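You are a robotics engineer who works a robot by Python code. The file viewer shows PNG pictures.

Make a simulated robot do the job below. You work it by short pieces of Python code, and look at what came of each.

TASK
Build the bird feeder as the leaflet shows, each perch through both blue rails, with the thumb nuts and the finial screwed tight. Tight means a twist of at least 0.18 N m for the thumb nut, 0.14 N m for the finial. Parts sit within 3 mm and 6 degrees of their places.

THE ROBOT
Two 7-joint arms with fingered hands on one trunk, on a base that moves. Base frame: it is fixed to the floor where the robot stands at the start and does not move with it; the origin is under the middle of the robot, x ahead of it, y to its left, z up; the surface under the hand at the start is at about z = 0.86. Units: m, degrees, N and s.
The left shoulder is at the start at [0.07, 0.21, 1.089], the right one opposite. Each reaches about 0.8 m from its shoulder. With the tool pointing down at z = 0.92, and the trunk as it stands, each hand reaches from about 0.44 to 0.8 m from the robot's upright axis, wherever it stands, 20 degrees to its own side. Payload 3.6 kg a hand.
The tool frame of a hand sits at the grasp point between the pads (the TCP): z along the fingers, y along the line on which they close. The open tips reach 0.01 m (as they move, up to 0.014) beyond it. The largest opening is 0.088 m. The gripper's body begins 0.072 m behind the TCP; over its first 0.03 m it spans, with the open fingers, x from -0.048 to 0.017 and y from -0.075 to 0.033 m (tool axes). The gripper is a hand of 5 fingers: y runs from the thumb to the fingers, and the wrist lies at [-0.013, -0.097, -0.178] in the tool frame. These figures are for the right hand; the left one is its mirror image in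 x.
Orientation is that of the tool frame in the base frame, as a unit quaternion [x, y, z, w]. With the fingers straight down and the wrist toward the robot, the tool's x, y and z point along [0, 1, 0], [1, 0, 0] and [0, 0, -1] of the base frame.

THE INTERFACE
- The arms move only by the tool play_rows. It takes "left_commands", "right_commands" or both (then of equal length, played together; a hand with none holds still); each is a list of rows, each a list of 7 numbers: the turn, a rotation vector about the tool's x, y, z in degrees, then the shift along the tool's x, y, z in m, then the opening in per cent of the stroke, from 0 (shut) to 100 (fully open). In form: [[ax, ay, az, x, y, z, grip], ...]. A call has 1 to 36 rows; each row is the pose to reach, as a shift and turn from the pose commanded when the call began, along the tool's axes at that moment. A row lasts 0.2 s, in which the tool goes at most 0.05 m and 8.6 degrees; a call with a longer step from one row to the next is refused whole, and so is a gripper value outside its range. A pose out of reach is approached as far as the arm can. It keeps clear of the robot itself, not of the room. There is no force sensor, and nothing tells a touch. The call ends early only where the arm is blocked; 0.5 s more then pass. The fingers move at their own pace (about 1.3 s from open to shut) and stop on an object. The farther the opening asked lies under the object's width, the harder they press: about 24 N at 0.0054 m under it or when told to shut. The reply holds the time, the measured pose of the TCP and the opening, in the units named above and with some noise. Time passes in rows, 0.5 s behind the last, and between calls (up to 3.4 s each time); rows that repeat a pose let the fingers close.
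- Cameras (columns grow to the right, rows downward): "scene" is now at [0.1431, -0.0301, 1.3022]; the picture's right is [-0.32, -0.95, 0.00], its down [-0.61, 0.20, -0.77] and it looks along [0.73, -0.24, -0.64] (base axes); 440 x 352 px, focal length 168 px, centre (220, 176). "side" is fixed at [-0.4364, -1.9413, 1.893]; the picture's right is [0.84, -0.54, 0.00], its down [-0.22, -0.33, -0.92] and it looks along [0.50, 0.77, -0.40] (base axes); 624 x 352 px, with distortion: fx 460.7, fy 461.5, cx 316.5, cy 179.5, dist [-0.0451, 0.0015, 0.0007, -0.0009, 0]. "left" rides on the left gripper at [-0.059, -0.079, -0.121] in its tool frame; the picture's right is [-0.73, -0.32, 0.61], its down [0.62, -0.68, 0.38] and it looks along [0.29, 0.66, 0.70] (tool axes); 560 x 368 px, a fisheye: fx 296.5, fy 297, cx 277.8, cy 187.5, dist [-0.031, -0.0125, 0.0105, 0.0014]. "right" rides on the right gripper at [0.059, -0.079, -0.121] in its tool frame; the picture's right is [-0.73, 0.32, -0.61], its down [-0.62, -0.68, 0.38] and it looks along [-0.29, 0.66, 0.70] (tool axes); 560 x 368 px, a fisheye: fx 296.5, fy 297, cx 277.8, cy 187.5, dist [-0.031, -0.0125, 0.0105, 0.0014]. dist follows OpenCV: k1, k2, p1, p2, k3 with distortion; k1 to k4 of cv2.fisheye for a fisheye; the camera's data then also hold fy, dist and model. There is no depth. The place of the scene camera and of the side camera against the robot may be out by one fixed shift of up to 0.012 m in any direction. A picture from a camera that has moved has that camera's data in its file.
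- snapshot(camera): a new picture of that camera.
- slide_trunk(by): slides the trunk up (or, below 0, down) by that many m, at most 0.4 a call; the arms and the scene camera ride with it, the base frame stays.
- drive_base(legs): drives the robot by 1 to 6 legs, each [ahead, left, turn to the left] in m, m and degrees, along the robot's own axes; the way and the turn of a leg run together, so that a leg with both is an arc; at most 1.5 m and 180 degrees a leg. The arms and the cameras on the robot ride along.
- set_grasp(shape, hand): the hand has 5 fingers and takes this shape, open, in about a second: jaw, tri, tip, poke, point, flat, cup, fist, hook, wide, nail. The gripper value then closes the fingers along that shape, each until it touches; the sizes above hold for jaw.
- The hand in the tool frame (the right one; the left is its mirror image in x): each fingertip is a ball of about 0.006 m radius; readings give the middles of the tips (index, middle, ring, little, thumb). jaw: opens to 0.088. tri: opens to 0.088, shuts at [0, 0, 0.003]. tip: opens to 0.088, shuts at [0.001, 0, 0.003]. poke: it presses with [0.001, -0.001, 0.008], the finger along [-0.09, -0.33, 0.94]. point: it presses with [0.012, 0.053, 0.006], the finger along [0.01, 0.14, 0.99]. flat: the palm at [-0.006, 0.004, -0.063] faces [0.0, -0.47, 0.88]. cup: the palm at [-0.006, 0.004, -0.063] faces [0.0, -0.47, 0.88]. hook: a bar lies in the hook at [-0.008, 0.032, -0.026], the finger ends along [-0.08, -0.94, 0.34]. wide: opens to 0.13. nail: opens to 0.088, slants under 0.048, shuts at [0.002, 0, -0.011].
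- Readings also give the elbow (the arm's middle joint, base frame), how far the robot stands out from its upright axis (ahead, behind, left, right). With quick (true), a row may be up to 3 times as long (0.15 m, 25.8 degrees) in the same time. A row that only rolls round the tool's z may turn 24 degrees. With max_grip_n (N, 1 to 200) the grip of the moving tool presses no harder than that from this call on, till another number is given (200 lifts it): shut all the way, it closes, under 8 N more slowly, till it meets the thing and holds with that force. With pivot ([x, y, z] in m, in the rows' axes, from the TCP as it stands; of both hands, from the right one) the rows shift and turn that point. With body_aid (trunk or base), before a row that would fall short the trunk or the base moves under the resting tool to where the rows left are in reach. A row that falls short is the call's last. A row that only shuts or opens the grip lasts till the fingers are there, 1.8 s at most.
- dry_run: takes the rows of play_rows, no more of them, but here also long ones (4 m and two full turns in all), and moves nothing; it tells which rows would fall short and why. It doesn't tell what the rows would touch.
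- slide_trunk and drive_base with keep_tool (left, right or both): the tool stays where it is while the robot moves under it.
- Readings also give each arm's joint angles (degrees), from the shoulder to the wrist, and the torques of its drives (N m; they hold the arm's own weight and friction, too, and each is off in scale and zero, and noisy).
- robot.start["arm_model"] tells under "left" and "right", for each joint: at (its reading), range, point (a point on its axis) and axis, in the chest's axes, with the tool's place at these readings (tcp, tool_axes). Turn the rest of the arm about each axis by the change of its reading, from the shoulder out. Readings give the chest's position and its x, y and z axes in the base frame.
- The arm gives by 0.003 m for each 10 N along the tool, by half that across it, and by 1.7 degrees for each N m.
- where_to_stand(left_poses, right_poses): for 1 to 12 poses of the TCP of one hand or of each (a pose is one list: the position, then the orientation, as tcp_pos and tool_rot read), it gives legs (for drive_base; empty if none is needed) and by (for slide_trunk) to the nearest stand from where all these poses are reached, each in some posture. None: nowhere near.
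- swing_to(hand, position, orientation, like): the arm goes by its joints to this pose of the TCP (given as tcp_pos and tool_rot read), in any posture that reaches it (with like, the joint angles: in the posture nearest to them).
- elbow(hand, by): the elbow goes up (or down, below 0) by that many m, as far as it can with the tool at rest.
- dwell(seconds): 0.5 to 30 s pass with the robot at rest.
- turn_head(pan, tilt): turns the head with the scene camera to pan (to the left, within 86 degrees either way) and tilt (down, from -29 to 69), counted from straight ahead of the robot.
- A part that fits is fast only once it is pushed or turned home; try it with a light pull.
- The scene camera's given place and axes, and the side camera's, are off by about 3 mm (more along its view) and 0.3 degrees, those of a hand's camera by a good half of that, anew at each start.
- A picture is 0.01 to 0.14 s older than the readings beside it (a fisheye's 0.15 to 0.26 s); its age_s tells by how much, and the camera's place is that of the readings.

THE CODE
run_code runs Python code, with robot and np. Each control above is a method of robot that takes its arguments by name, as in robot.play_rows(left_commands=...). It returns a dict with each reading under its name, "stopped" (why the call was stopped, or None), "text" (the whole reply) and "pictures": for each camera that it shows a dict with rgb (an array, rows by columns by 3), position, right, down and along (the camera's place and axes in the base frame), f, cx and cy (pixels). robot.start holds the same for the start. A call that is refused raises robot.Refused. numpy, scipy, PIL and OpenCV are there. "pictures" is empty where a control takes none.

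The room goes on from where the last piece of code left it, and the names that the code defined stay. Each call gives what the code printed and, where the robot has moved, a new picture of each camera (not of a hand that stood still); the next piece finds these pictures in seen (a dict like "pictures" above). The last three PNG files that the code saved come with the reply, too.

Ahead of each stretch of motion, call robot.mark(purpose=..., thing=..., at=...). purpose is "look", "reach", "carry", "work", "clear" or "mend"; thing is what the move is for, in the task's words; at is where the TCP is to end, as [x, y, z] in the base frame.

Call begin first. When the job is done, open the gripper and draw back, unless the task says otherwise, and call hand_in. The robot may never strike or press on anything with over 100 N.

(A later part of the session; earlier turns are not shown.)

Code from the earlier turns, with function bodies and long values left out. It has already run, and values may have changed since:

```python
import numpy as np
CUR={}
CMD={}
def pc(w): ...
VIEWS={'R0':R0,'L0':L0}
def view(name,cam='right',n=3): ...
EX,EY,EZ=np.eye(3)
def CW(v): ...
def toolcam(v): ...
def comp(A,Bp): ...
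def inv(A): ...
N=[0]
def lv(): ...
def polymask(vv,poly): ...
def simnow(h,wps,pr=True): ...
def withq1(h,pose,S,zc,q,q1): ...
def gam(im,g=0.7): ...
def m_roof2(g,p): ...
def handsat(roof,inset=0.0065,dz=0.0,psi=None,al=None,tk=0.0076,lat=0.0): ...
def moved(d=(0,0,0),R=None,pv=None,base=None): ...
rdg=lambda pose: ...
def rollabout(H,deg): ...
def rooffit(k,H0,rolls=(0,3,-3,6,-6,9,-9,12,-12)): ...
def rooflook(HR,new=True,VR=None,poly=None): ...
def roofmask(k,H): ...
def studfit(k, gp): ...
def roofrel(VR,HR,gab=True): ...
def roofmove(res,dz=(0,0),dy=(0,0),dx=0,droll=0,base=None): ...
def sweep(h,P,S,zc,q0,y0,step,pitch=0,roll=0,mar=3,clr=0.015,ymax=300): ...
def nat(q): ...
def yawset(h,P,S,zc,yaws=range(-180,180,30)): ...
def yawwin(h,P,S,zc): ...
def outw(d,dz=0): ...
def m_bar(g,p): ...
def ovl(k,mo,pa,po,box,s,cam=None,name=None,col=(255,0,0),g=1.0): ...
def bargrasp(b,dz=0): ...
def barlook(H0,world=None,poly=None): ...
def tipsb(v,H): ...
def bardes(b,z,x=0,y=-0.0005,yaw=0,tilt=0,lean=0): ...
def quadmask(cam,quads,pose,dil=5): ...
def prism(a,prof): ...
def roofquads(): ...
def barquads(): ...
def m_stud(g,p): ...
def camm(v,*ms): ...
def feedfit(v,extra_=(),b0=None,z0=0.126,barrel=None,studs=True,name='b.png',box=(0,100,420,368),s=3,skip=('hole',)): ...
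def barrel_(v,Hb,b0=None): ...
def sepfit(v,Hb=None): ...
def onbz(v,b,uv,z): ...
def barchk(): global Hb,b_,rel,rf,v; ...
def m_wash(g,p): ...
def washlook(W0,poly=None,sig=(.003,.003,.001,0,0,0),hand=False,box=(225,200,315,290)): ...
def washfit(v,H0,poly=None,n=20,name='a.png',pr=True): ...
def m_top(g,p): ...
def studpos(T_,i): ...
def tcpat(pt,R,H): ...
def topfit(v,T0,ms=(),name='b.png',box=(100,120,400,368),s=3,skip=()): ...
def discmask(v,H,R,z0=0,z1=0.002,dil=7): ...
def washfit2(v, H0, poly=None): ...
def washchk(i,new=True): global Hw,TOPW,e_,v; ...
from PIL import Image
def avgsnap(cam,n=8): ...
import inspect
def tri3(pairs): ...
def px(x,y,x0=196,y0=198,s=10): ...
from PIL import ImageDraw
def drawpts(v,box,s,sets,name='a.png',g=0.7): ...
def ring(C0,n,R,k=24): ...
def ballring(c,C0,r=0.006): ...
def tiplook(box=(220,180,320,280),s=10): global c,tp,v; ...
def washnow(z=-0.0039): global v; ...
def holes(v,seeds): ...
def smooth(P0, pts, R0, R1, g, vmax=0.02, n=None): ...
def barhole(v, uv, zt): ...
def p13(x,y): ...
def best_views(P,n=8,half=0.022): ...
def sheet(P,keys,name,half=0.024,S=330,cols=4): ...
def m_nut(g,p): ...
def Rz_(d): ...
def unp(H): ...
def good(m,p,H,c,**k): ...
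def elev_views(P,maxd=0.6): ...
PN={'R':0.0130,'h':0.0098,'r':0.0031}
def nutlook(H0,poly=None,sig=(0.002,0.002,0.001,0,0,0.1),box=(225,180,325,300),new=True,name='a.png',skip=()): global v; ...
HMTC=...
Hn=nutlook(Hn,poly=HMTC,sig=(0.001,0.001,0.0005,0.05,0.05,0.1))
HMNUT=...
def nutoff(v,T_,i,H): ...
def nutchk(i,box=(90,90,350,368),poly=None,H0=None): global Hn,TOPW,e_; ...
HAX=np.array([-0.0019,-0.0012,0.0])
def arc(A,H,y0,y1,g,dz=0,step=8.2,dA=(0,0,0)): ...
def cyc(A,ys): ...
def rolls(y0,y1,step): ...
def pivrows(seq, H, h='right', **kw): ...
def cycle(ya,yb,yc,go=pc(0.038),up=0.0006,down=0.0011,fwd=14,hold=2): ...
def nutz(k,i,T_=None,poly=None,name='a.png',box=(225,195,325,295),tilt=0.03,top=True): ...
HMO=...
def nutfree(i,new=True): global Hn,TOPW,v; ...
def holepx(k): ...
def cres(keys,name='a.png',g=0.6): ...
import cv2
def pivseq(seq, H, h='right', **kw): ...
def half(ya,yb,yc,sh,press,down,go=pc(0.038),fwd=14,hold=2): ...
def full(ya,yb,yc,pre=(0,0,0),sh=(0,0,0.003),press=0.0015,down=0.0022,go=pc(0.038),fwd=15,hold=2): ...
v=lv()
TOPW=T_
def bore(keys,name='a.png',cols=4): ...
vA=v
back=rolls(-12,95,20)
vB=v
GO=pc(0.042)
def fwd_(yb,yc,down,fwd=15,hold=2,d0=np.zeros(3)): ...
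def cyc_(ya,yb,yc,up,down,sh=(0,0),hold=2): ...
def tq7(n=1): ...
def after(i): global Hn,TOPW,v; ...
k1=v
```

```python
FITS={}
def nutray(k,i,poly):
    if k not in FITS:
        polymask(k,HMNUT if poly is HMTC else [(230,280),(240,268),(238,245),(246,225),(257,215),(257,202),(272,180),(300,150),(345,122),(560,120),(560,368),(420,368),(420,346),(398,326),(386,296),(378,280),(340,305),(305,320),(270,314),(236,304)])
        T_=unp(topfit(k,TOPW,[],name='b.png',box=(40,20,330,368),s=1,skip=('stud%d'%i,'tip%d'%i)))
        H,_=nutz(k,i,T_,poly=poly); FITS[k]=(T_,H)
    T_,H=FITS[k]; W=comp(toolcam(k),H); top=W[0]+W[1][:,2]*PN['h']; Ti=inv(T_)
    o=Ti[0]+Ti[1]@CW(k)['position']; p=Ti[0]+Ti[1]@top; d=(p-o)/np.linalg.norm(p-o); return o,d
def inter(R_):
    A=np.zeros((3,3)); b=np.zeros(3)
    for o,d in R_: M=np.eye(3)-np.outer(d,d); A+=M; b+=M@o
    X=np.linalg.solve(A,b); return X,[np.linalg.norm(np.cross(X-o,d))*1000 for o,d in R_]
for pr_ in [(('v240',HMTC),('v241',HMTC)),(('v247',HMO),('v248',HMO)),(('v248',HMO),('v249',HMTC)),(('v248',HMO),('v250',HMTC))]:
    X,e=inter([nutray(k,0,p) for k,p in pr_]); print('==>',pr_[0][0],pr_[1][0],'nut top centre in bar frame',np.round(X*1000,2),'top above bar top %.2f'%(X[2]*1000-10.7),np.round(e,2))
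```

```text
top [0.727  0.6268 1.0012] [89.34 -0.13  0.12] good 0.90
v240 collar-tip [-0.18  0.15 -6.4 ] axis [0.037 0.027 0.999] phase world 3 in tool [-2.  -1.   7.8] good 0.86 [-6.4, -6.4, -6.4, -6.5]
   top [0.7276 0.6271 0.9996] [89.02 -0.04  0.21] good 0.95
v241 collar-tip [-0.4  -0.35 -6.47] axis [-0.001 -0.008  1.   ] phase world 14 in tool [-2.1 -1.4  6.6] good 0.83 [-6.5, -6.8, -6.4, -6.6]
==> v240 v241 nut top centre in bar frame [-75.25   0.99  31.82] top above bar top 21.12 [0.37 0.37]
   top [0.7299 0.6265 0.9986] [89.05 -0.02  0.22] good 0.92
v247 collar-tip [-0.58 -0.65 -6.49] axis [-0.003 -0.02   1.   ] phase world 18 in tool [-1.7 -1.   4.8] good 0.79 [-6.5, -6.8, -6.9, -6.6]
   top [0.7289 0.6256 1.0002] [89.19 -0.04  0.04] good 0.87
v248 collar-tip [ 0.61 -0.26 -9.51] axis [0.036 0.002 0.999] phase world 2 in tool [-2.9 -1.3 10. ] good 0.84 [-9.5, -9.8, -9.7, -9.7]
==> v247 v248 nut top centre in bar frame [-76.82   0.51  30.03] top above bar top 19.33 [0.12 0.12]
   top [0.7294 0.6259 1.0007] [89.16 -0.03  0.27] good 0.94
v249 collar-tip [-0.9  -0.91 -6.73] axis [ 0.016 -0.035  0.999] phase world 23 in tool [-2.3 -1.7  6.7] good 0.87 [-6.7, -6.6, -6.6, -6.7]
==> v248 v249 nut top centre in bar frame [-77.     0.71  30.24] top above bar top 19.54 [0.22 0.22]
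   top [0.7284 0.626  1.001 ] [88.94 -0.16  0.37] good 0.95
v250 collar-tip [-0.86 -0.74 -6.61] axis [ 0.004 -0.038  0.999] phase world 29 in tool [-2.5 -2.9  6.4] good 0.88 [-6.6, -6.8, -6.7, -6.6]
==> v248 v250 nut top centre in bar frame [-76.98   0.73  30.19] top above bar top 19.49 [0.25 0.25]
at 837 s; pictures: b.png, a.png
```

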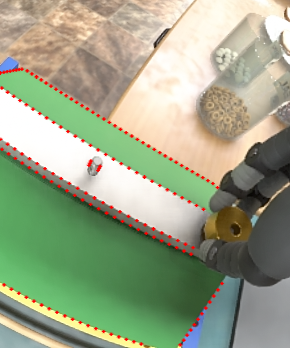

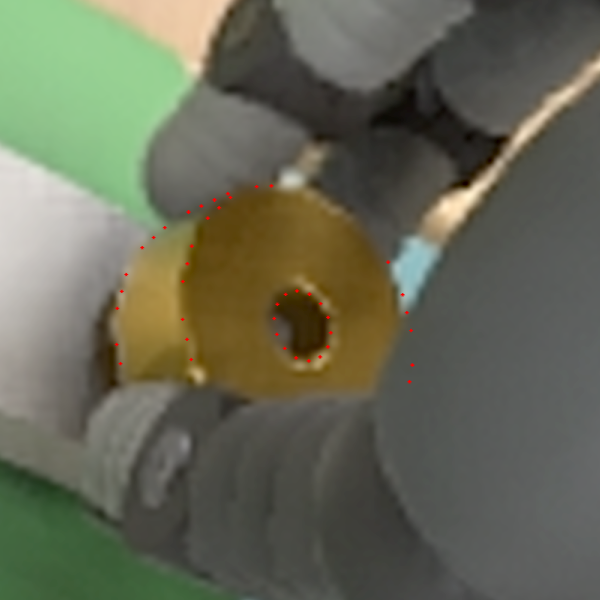

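```python
def backswing(ya,yb,up,sh=(0,0),hold=3,go=None):
    go=go or GO; back=rolls(ya,yb,22); d=np.array([sh[0],sh[1],up])
    return [(ya,go,np.zeros(3))]+[(y,go,d*(i+1)/len(back)) for i,y in enumerate(back)]+[(yb,go,d)]*hold
r=pivseq(backswing(-12,95,0.002),HAX)
nutfree(0); vB=v
cres(['v240','v248',vB],'b.png',1.0); bore(['v239','v240','v248',vB],'c.png',4)
X,e=inter([nutray('v250',0,HMTC),nutray(vB,0,HMO)]); print(np.round(X*1000,2),'top above bar top %.2f'%(X[2]*1000-10.7),np.round(e,2))
cres(['v240','v248',vB],'b.png',1.0)
```

```text
right P [0.7235 0.5503 1.029 ] ypr [95.05 -0.04  0.11] err mm [-1.9 -1.5 -1.5] open 0.0413 
   q [74.9, 58.9, -91.9, 59.3, 126.0, -52.6, -65.8] tq [13.27, 1.67, 4.64, -0.21, 0.32, 0.27, 0.18] elbow [0.527 0.273 1.293] clear {}
   stand [ 0.028  0.417 45.2  ] chest z 1.3405 t 840.5
   top [0.7297 0.626  1.0008] [89.44  0.02  0.07] good 0.89
v251 collar-tip [  1.    -0.31 -10.39] axis [-0.014 -0.019  1.   ] phase world 24 in tool [-3.6 -1.1 10.9] good 0.82 [-10.4, -10.6, -10.1, -10.5]
v240 273.26 246.12
v248 272.55 249.45
v251 272.52 249.55
   top [0.7297 0.6259 1.001 ] [89.42  0.03 -0.02] good 0.90
v251 collar-tip [  0.91  -0.16 -10.71] axis [0.035 0.    0.999] phase world 25 in tool [-3.6 -0.9 11. ] good 0.85 [-10.7, -10.7, -10.8, -10.8]
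[-77.3    0.58  29.64] top above bar top 18.94 [0.11 0.11]
v240 273.26 246.12
v248 272.55 249.45
v251 272.52 249.55
at 841 s; pictures: scene, right, side, c.png, a.png, b.png
```

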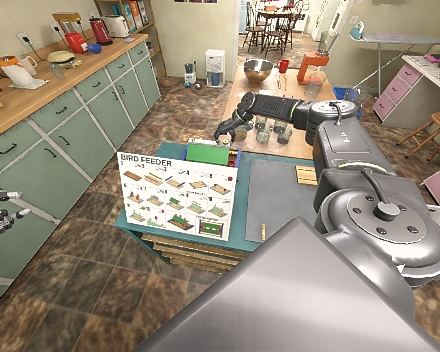

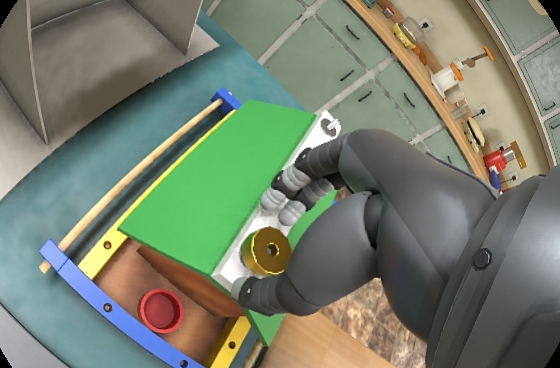

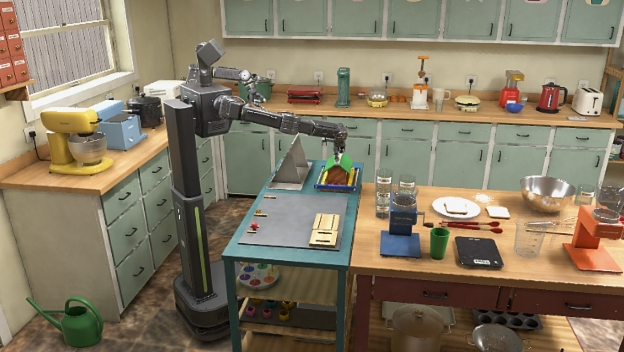

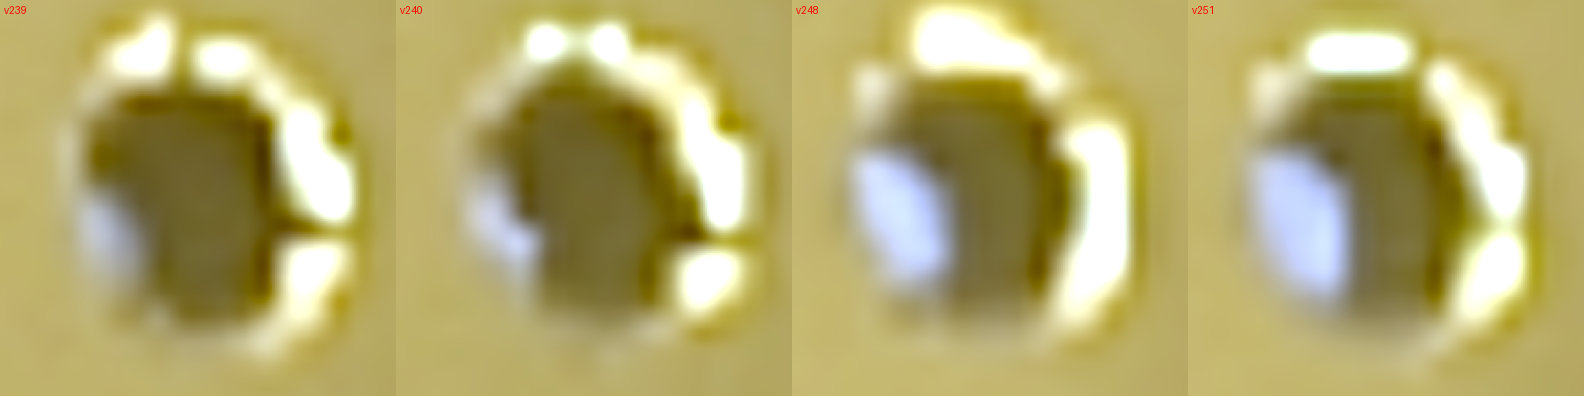

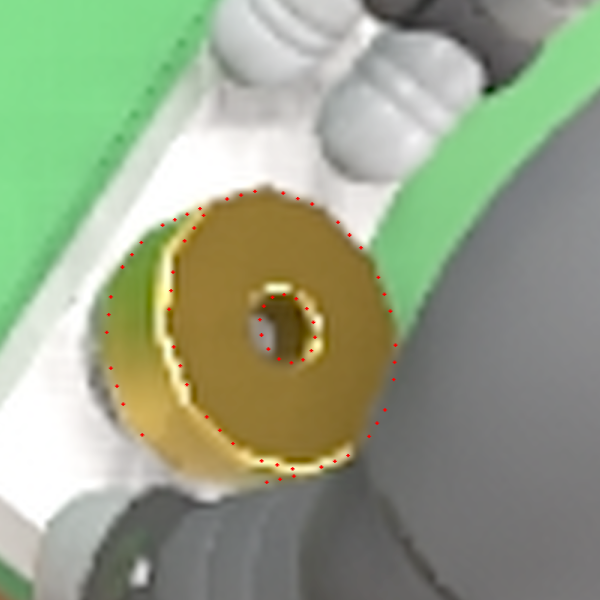

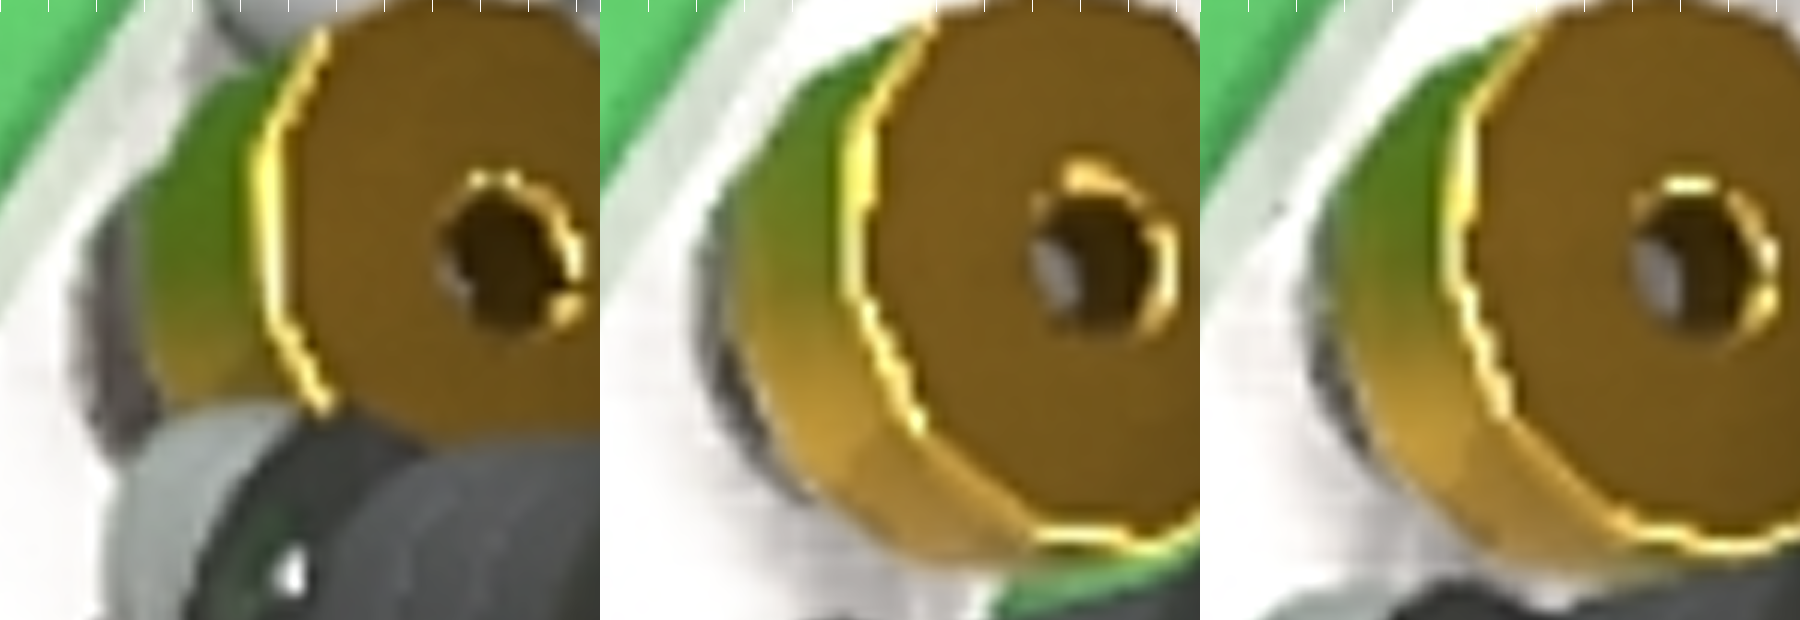

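```python
AX=CMD['right'][0]+CMD['right'][1]@HAX
simnow('right',cyc(AX,[95,-40,108,-40,108]))
print(CUR["right joints allow a turn about the tool's z of"])
print([ (j['range']) for j in robot.start['arm_model']['right']['joints']] if 'joints' in robot.start['arm_model']['right'] else robot.start['arm_model']['right'].keys())
```

```text
[0.727 0.551 1.03 ] [68.  0.  0.] [  82.   63. -104.   73.  107.  -33.  -22.] [35, 0.116, 'leaf', 0.0002]
     [0.727 0.551 1.03 ] [41.  0.  0.] [  90.   63. -116.   83.   67.  -33.   42.] [31, 0.103, 'leaf', 0.0]
     [0.727 0.551 1.03 ] [14.  0.  0.] [  89.   59. -113.   86.   51.  -52.   80.] [29, 0.103, 'leaf', 0.0001]
     [0.727 0.551 1.03 ] [-13.   0.   0.] [  87.   52. -111.   81.   52.  -70.  103.] [11, 0.104, 'leaf', 0.0]
     [0.727 0.551 1.03 ] [-40.   0.   0.] [  92.   41. -121.   69.   68.  -80.  122.] [1, 0.106, 'leaf', 0.0001]
     [0.727 0.551 1.03 ] [-10.   0.   0.] [  96.   50. -124.   82.   57.  -64.  105.] [6, 0.105, 'leaf', 0.0]
     [0.727 0.551 1.03 ] [19.  0.  0.] [  98.   57. -127.   86.   54.  -44.   79.] [20, 0.105, 'leaf', 0.0001]
     [0.727 0.551 1.03 ] [49.  0.  0.] [ 100.   60. -132.   81.   83.  -24.   27.] [15, 0.103, 'leaf', 0.0001]
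     [0.727 0.551 1.03 ] [78.  0.  0.] [  85.   60. -110.   67.  126.  -37.  -46.] [20, 0.109, 'leaf', 0.0]
     [0.727 0.551 1.03 ] [108.   0.   0.] [ 78.  49. -99.  42. 138. -65. -86.] [16, 0.123, 'feeder', 0.0002]
     [0.727 0.551 1.03 ] [78.  0.  0.] [  85.   60. -110.   67.  126.  -37.  -46.] [26, 0.124, 'feeder', 0.0001]
     [0.727 0.551 1.03 ] [49.  0.  0.] [ 104.   58. -138.   81.   85.  -21.   28.] [9, 0.105, 'leaf', 0.0]
     [0.727 0.551 1.03 ] [19.  0.  0.] [ 103.   55. -136.   86.   56.  -40.   83.] [7, 0.103, 'leaf', 0.0001]
     [0.727 0.551 1.03 ] [-10.   0.   0.] [ 100.   47. -133.   82.   60.  -60.  107.] [12, 0.105, 'leaf', 0.0001]
     [0.727 0.551 1.03 ] [-40.   0.   0.] [  96.   39. -129.   69.   73.  -76.  123.] [5, 0.107, 'leaf', 0.0]
     [0.727 0.551 1.03 ] [-10.   0.   0.] [ 100.   47. -133.   82.   60.  -60.  107.] [10, 0.105, 'leaf', 0.0]
     [0.727 0.551 1.03 ] [19.  0.  0.] [ 103.   55. -136.   86.   56.  -41.   83.] [11, 0.105, 'leaf', 0.0001]
     [0.727 0.551 1.03 ] [49.  0.  0.] [ 106.   56. -142.   81.   87.  -19.   29.] [5, 0.103, 'leaf', 0.0001]
     [0.727 0.551 1.03 ] [78.  0.  0.] [  87.   60. -113.   67.  128.  -36.  -47.] [14, 0.109, 'leaf', 0.0002]
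     [0.727 0.551 1.03 ] [108.   0.   0.] [  79.   49. -102.   42.  140.  -64.  -87.] [17, 0.123, 'feeder', 0.0002]
[30.0, -20.0]
dict_keys(['at', 'range', 'point', 'axis', 'slides', 'tcp', 'tool_axes'])
at 841 s; pictures: none, as the robot has not moved
```

```python
def brief():
    q=CUR['right_joint torques']; return q[6]
r=pivseq(fwd_(95,-35,0.0020,fwd=18),HAX); after(0); ks=[v]
for n_ in range(2):
    if abs(tq7()-0.12)>0.13 or r['stopped']: break
    r=pivseq(cyc_(-35,106,-35,0.0016,0.0020),HAX); after(0); ks.append(v)
cres(ks)
```

```text
right P [0.7294 0.5509 1.0276] ypr [-34.92   0.14   0.21] err mm [-0.  -0.7 -0.9] open 0.0143 
   q [91.5, 44.9, -118.6, 74.7, 62.9, -79.0, 119.7] tq [11.94, -1.15, 3.7, -0.55, 0.21, -0.26, 0.08] elbow [0.532 0.35  1.33 ] clear {'leaf': 0.111, 'feeder': 0.12}
   stand [ 0.028  0.417 45.2  ] chest z 1.3403 t 844.1
   top [0.7291 0.6246 1.001 ] [88.86 -0.21 -0.51] good 0.96
v252 collar-tip [-0.52 -0.19 -6.3 ] axis [-0.003 -0.03   1.   ] phase world 24 in tool [-2.7 -2.1  6.4] good 0.81 [-6.3, -6.6, -6.5, -6.4]
   tips [[7.2, 11.8, 4.3], [-8.0, 15.0, 4.2], [-0.4, -16.1, 2.3]]
right P [0.7287 0.5513 1.0283] ypr [-34.81   0.34  -0.04] err mm [-0.7 -0.4  0.2] open 0.0162 
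   q [91.2, 44.3, -118.8, 73.9, 63.2, -78.8, 119.6] tq [14.18, -0.87, 4.27, -1.43, -0.34, -0.43, 0.08] elbow [0.533 0.354 1.334] clear {'leaf': 0.111, 'feeder': 0.119}
   stand [ 0.028  0.417 45.2  ] chest z 1.3425 t 851.5
   top [0.7301 0.6257 1.0022] [89.28 -0.17 -0.98] good 0.72
v253 collar-tip [ 0.22 -0.21 -8.47] axis [-0.003 -0.041  0.999] phase world 27 in tool [-1.9 -1.2  6.3] good 0.73 [-8.5, -8.4, -8.1, -7.9]
   tips [[7.6, 11.5, 4.1], [-7.9, 15.8, 2.4], [-0.6, -15.4, 2.3]]
right P [0.7286 0.5508 1.0282] ypr [-34.92   0.01   0.11] err mm [-0.8 -0.9  0.5] open 0.0146 
   q [91.4, 44.5, -119.0, 74.2, 63.3, -78.5, 119.9] tq [12.7, -0.99, 3.95, -1.1, 0.13, -0.35, 0.11] elbow [0.532 0.354 1.335] clear {'leaf': 0.112, 'feeder': 0.119}
   stand [ 0.028  0.417 45.2  ] chest z 1.3423 t 858.8
   top [0.729  0.6268 1.0007] [88.73  0.02 -1.57] good 0.75
v254 collar-tip [ 0.18 -0.23 -8.31] axis [-0.026 -0.025  0.999] phase world 27 in tool [-2.4 -2.6  6. ] good 0.81 [-8.3, -8.4, -8.2, -8.2]
   tips [[8.1, 9.4, 3.3], [-6.3, 14.6, 2.7], [0.0, -16.9, 3.7]]
v252 275.62 247.84
v253 275.08 245.29
v254 275.9 247.99
at 859 s; pictures: scene, right, side, b.png, a.png
```

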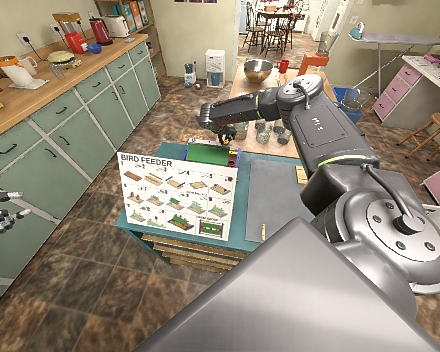

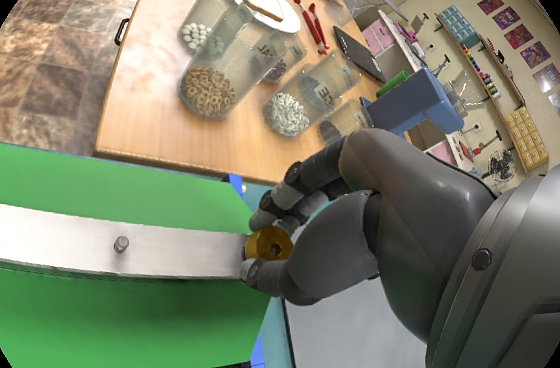

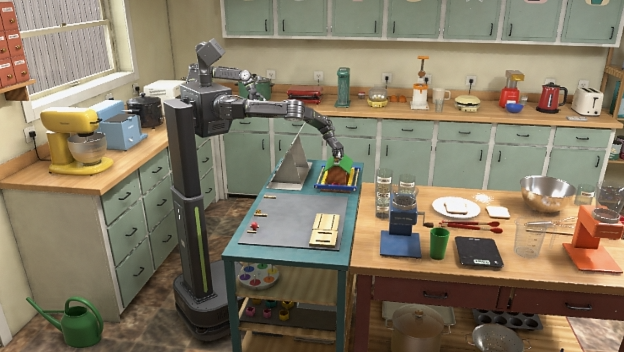

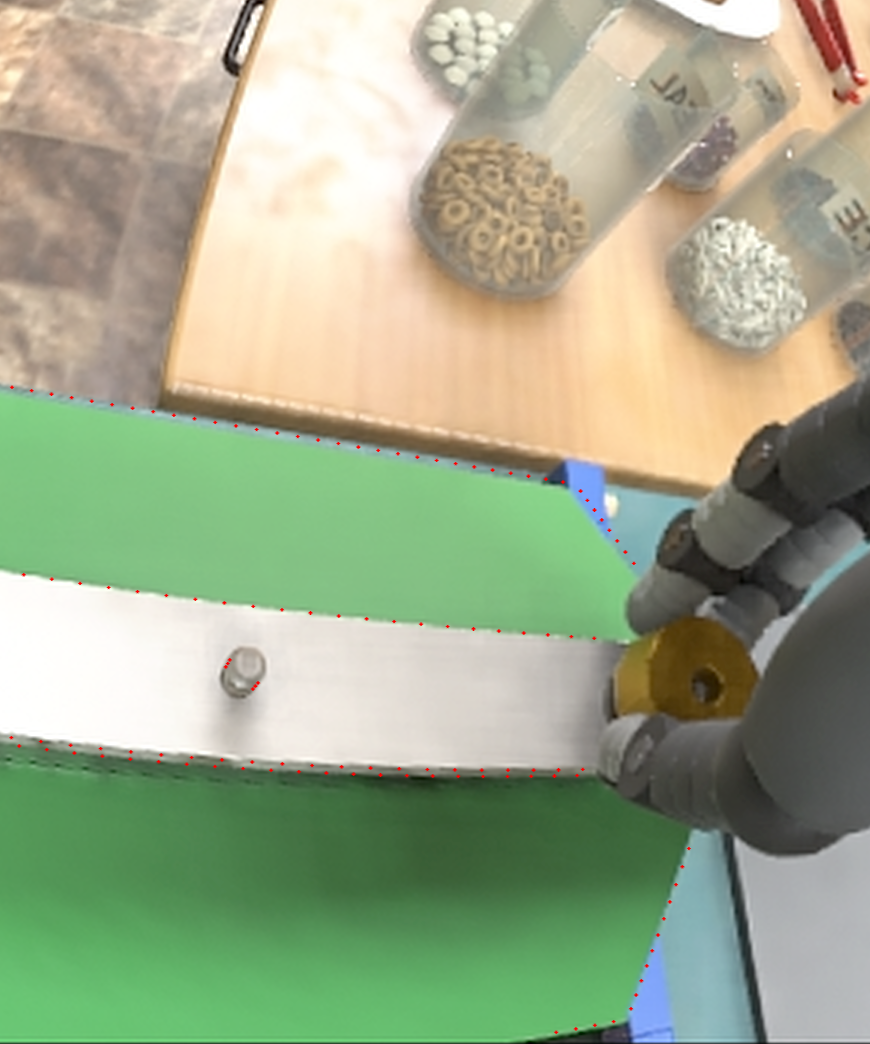

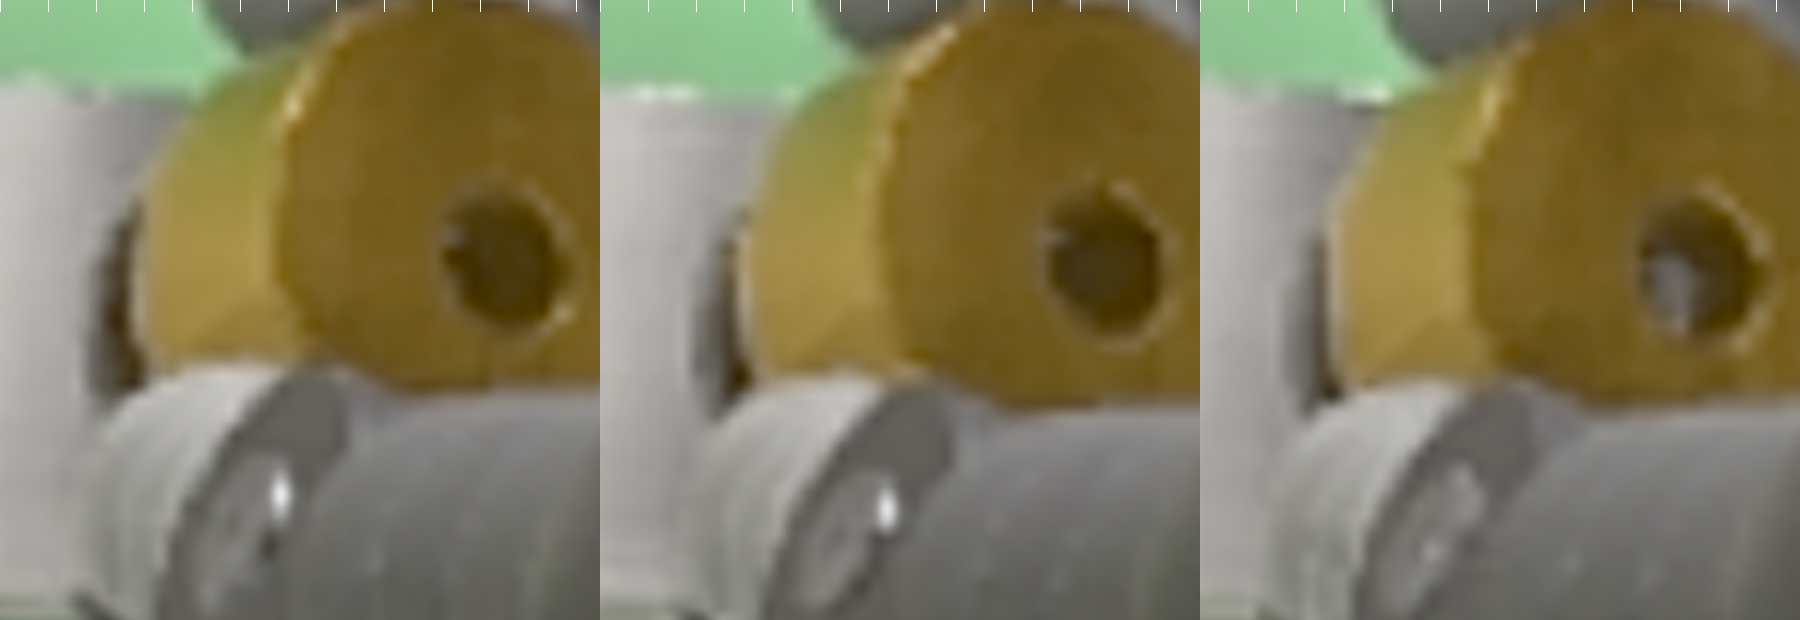

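```python
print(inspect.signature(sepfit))
TOPG=(np.array([0.729,0.626,1.0007]),FITS['v249'][0][1])
ims=[]
for k in ['v252','v253','v254']:
    polymask(k,HMNUT); T_=unp(topfit(k,TOPG,[],name='b.png',box=(0,120,300,368),s=3,skip=('stud0','tip0')))
    ims.append(np.array(Image.open('b.png').convert('RGB')))
Image.fromarray(np.hstack([ims[0],ims[2]])).save('b.png')
a=VIEWS['v252']['rgb'].astype(int); b=VIEWS['v254']['rgb'].astype(int)
Image.fromarray(np.dstack([a[...,1],b[...,1],b[...,1]]).astype(np.uint8)).crop((0,100,320,368)).resize((1280,1072),Image.BICUBIC).save('a.png')
```

```text
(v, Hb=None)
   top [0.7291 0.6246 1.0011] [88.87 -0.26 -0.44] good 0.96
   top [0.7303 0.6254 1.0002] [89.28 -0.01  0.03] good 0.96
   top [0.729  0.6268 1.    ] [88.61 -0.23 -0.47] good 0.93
at 859 s; pictures: b.png, a.png
```

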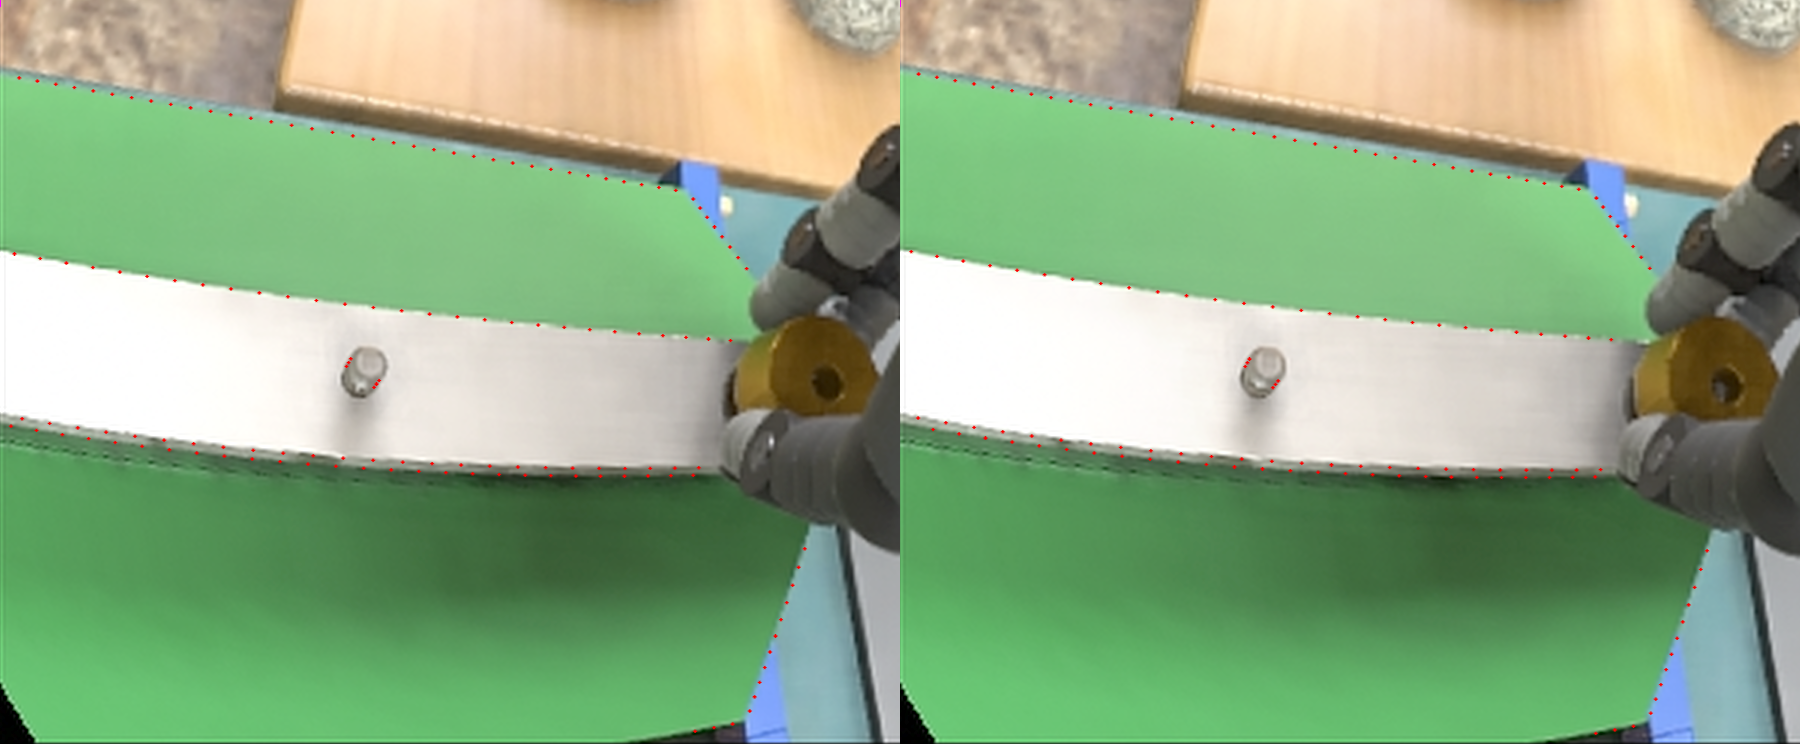

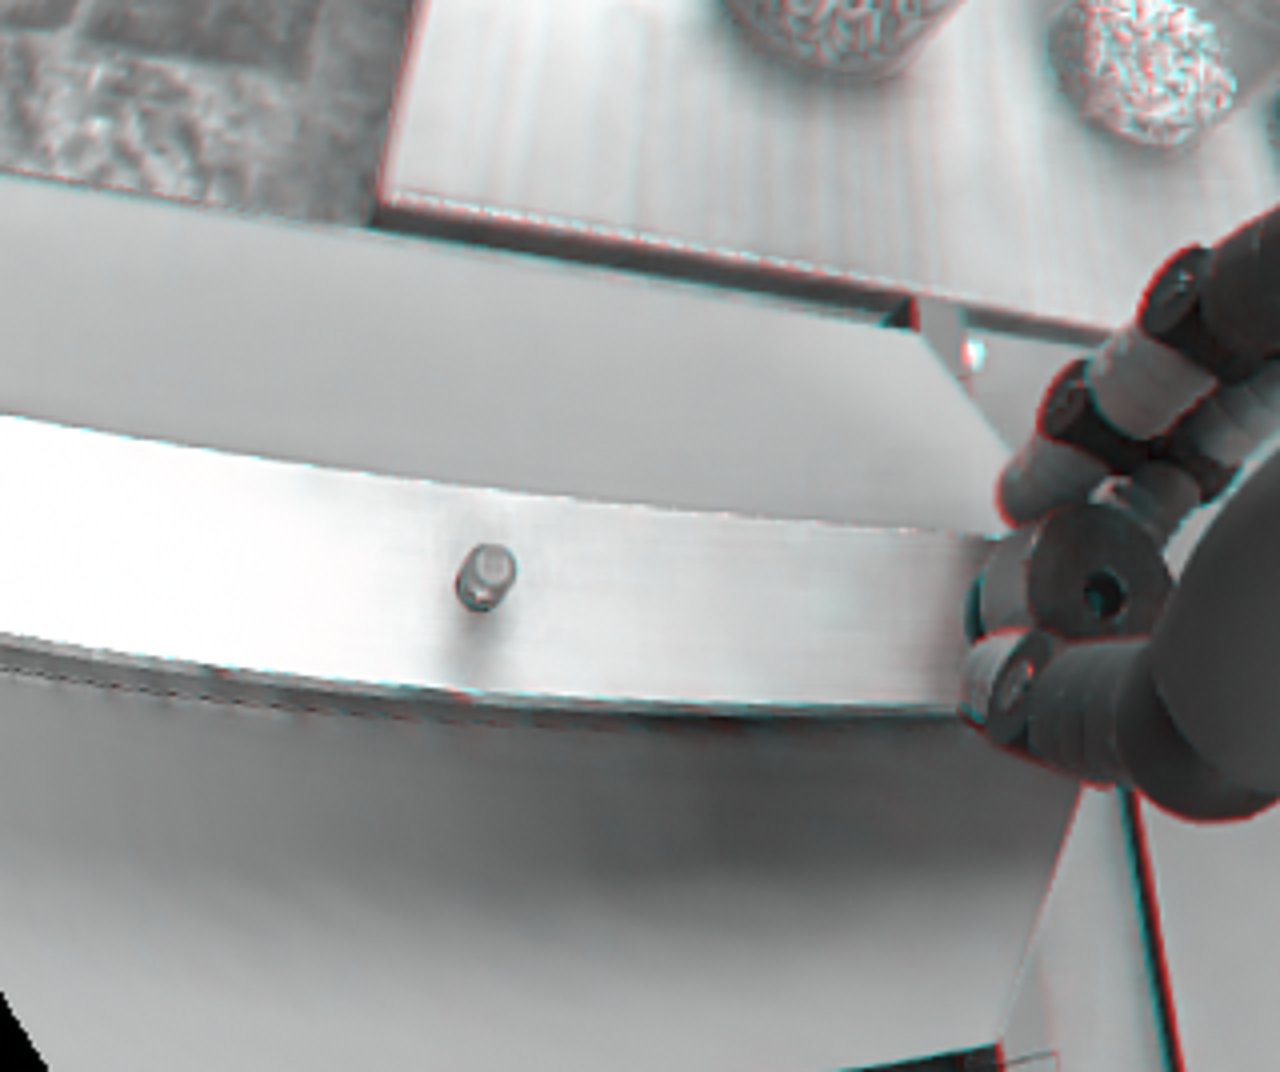

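```python
def after(i):
    global v,TOPW,Hn
    N[0]+=1; v=lv(); view(v,'right',4); TOPW=TOPG; Hn,TOPW=nutz(v,i); print('   tips',np.round(VIEWS[v]['tips'][[0,1,4]]*1000,1).tolist())
ks=[]
for n_ in range(3):
    r=pivseq(cyc_(-35,106,-35,0.0016,0.0019),HAX); after(0); ks.append(v)
    if abs(tq7()-0.10)>0.11 or r['stopped']: break
cres(ks)
```

```text
right P [0.7288 0.5508 1.0281] ypr [-35.03  -0.1    0.13] err mm [-0.6 -0.8  0.7] open 0.015 
   q [90.1, 44.8, -117.0, 73.9, 62.3, -79.3, 119.5] tq [12.04, -0.64, 3.81, -0.66, 0.12, -0.26, 0.04] elbow [0.534 0.352 1.331] clear {'leaf': 0.111, 'feeder': 0.118}
   stand [ 0.028  0.417 45.2  ] chest z 1.3428 t 866.2
   top [0.7298 0.6272 0.9982] [88.7  -0.13  0.19] good 0.94
v255 collar-tip [-0.24 -0.22 -8.57] axis [ 0.004 -0.021  1.   ] phase world 2 in tool [-1.2 -2.1  8.3] good 0.79 [-8.6, -8.7, -8.7, -8.3]
   tips [[7.7, 11.9, 2.6], [-9.3, 14.1, 2.9], [1.8, -16.0, 2.6]]
right P [0.7283 0.5497 1.026 ] ypr [-34.92  -0.11   0.01] err mm [-1.2 -2.  -1.1] open 0.0152 
   q [90.8, 44.8, -117.8, 74.1, 62.8, -79.1, 119.3] tq [12.56, -1.01, 3.96, -0.86, 0.09, -0.23, 0.11] elbow [0.534 0.352 1.331] clear {'leaf': 0.111, 'feeder': 0.117}
   stand [ 0.028  0.417 45.2  ] chest z 1.3394 t 873.6
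   top [0.7286 0.6252 1.0001] [88.76 -0.15  0.1 ] good 0.93
v256 collar-tip [-0.04 -0.07 -9.  ] axis [ 0.007 -0.028  1.   ] phase world 23 in tool [-1.6 -2.2  7.4] good 0.80 [-9.0, -8.9, -9.0, -9.1]
   tips [[6.3, 11.2, 3.4], [-6.8, 13.6, 3.8], [1.5, -16.1, 2.3]]
right P [0.7298 0.5506 1.026 ] ypr [-34.92   0.23  -0.03] err mm [ 0.4 -1.  -0.8] open 0.0176 
   q [90.3, 44.7, -117.4, 74.0, 62.4, -79.2, 119.5] tq [12.5, -0.38, 4.05, -1.0, 0.14, -0.24, 0.07] elbow [0.534 0.35  1.328] clear {'leaf': 0.109, 'feeder': 0.116}
   stand [ 0.028  0.417 45.2  ] chest z 1.3405 t 881.3
   top [0.7287 0.6257 0.9995] [88.72 -0.34 -0.31] good 0.92
v257 collar-tip [ 0.74  0.08 -8.87] axis [ 0.019 -0.022  1.   ] phase world 26 in tool [-2.  -1.3  7. ] good 0.85 [-8.9, -8.7, -8.7, -8.4]
   tips [[7.6, 11.6, 3.3], [-6.8, 14.8, 2.2], [1.5, -16.1, 2.3]]
v255 271.16 246.85
v256 273.16 246.81
v257 275.03 245.38
at 881 s; pictures: scene, right, side, b.png, a.png
```

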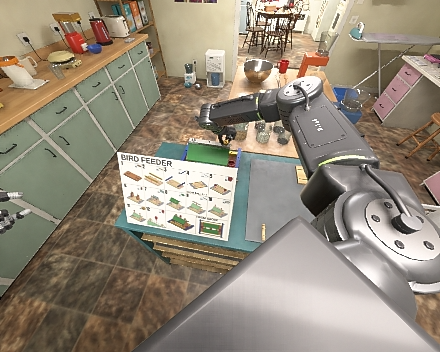

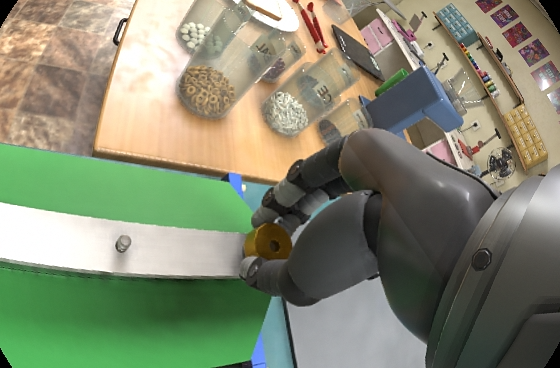

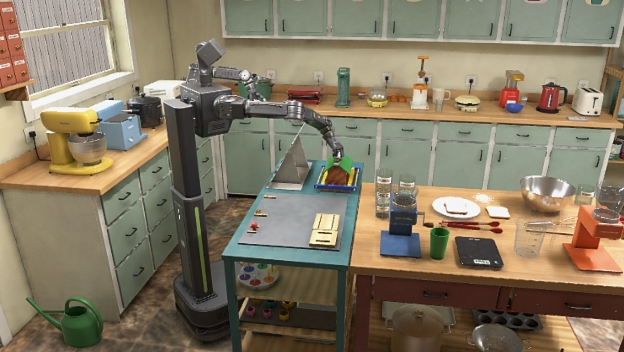

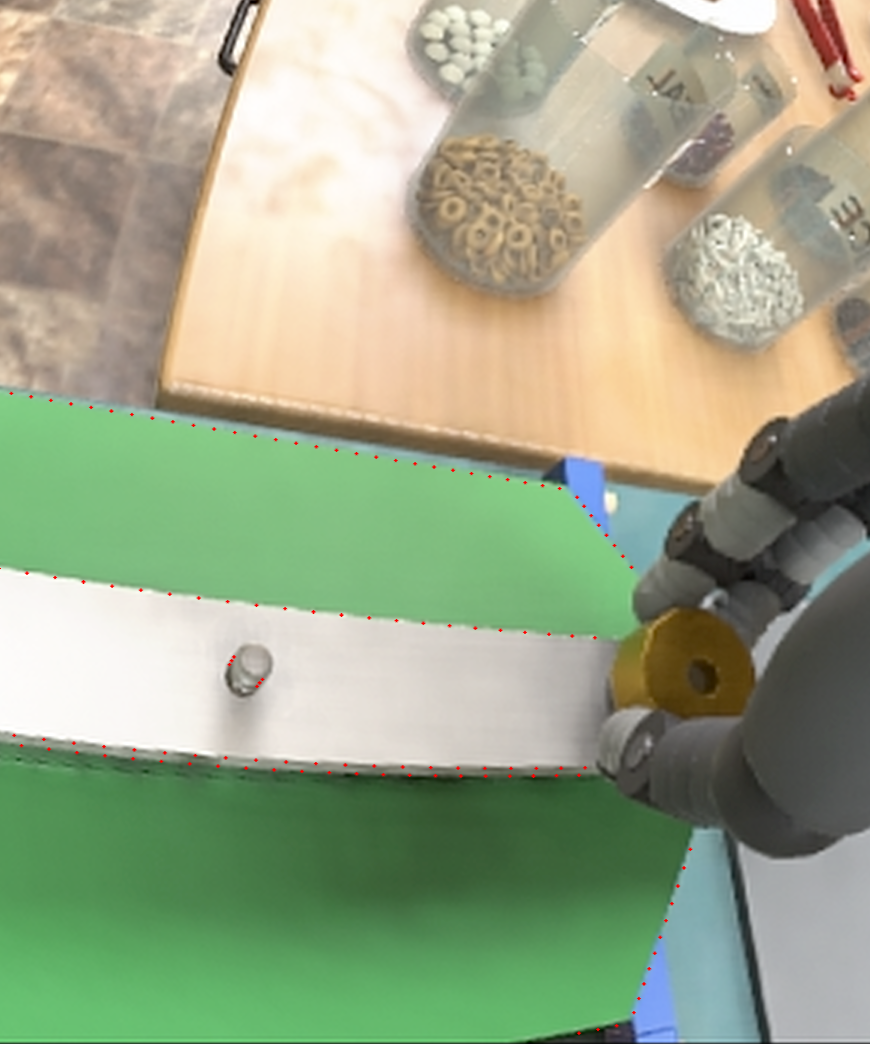

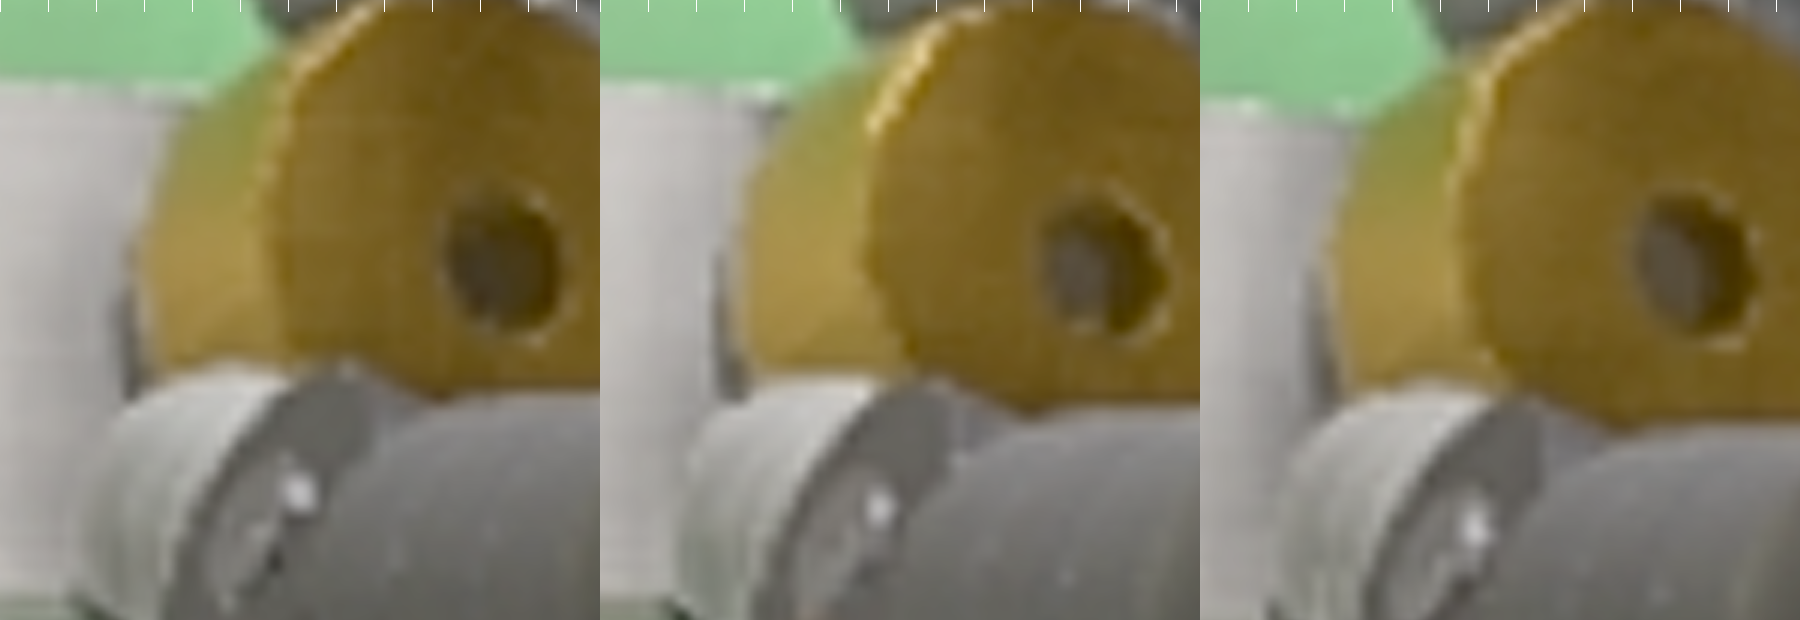

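```python
def tqs(n=6):
    L=[]
    for i in range(n):
        s=robot.snapshot(camera='side'); 
        if 'right_joint torques' in s: L.append(s['right_joint torques'])
    return L
ks=[]
for n_ in range(2):
    r=pivseq(cyc_(-35,106,-35,0.0018,0.0020),HAX,max_grip_n=13); after(0); ks.append(v)
    if abs(tq7()-0.09)>0.10 or r['stopped']: break
cres(['v257']+ks)
```

```text
right P [0.7283 0.5511 1.0239] ypr [-34.92   0.11  -0.01] err mm [-1.1 -0.6 -2.7] open 0.0054 
   q [91.9, 44.1, -120.1, 74.1, 64.0, -78.1, 120.2] tq [13.18, -0.16, 3.3, -0.9, -0.22, -0.48, 0.05] elbow [0.536 0.355 1.331] clear {'leaf': 0.109, 'feeder': 0.116}
   stand [ 0.028  0.417 45.2  ] chest z 1.3397 t 889.2
   top [0.7283 0.6211 0.9998] [89.39 -0.12  0.29] good 0.33
v258 collar-tip [ -0.22   0.09 -12.01] axis [-0.003  0.001  1.   ] phase world 7 in tool [-6.8  2.3  7.9] good 0.46 [-12.0, -12.0, -5.7, -5.2]
   tips [[7.0, 4.6, 3.1], [-8.7, 4.1, 0.1], [2.8, -3.5, 0.3]]
right P [0.7283 0.5499 1.0252] ypr [-34.92   0.21  -0.14] err mm [-1.1 -1.8 -1.2] open 0.0 
   q [91.1, 44.4, -119.0, 74.1, 63.2, -78.6, 119.8] tq [13.64, 0.1, 4.12, -0.33, -0.08, -0.24, 0.09] elbow [0.534 0.352 1.331] clear {'leaf': 0.109, 'feeder': 0.115}
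   stand [ 0.028  0.417 45.2  ] chest z 1.3403 t 897.8
   top [0.7331 0.6251 0.9958] [89.3   0.05  0.37] good 0.39
v259 collar-tip [-0.45 -0.11 -6.85] axis [-0.013 -0.003  1.   ] phase world 1 in tool [0.9 2.8 7.3] good 0.38 [-6.9, -7.9, -8.3, -7.2]
   tips [[5.7, -1.2, 2.1], [-8.5, -0.2, 2.4], [-0.5, -2.1, 1.0]]
v257 275.03 245.38
v258 286.01 261.3
v259 270.64 237.25
at 898 s; pictures: scene, right, side, b.png, a.png
```

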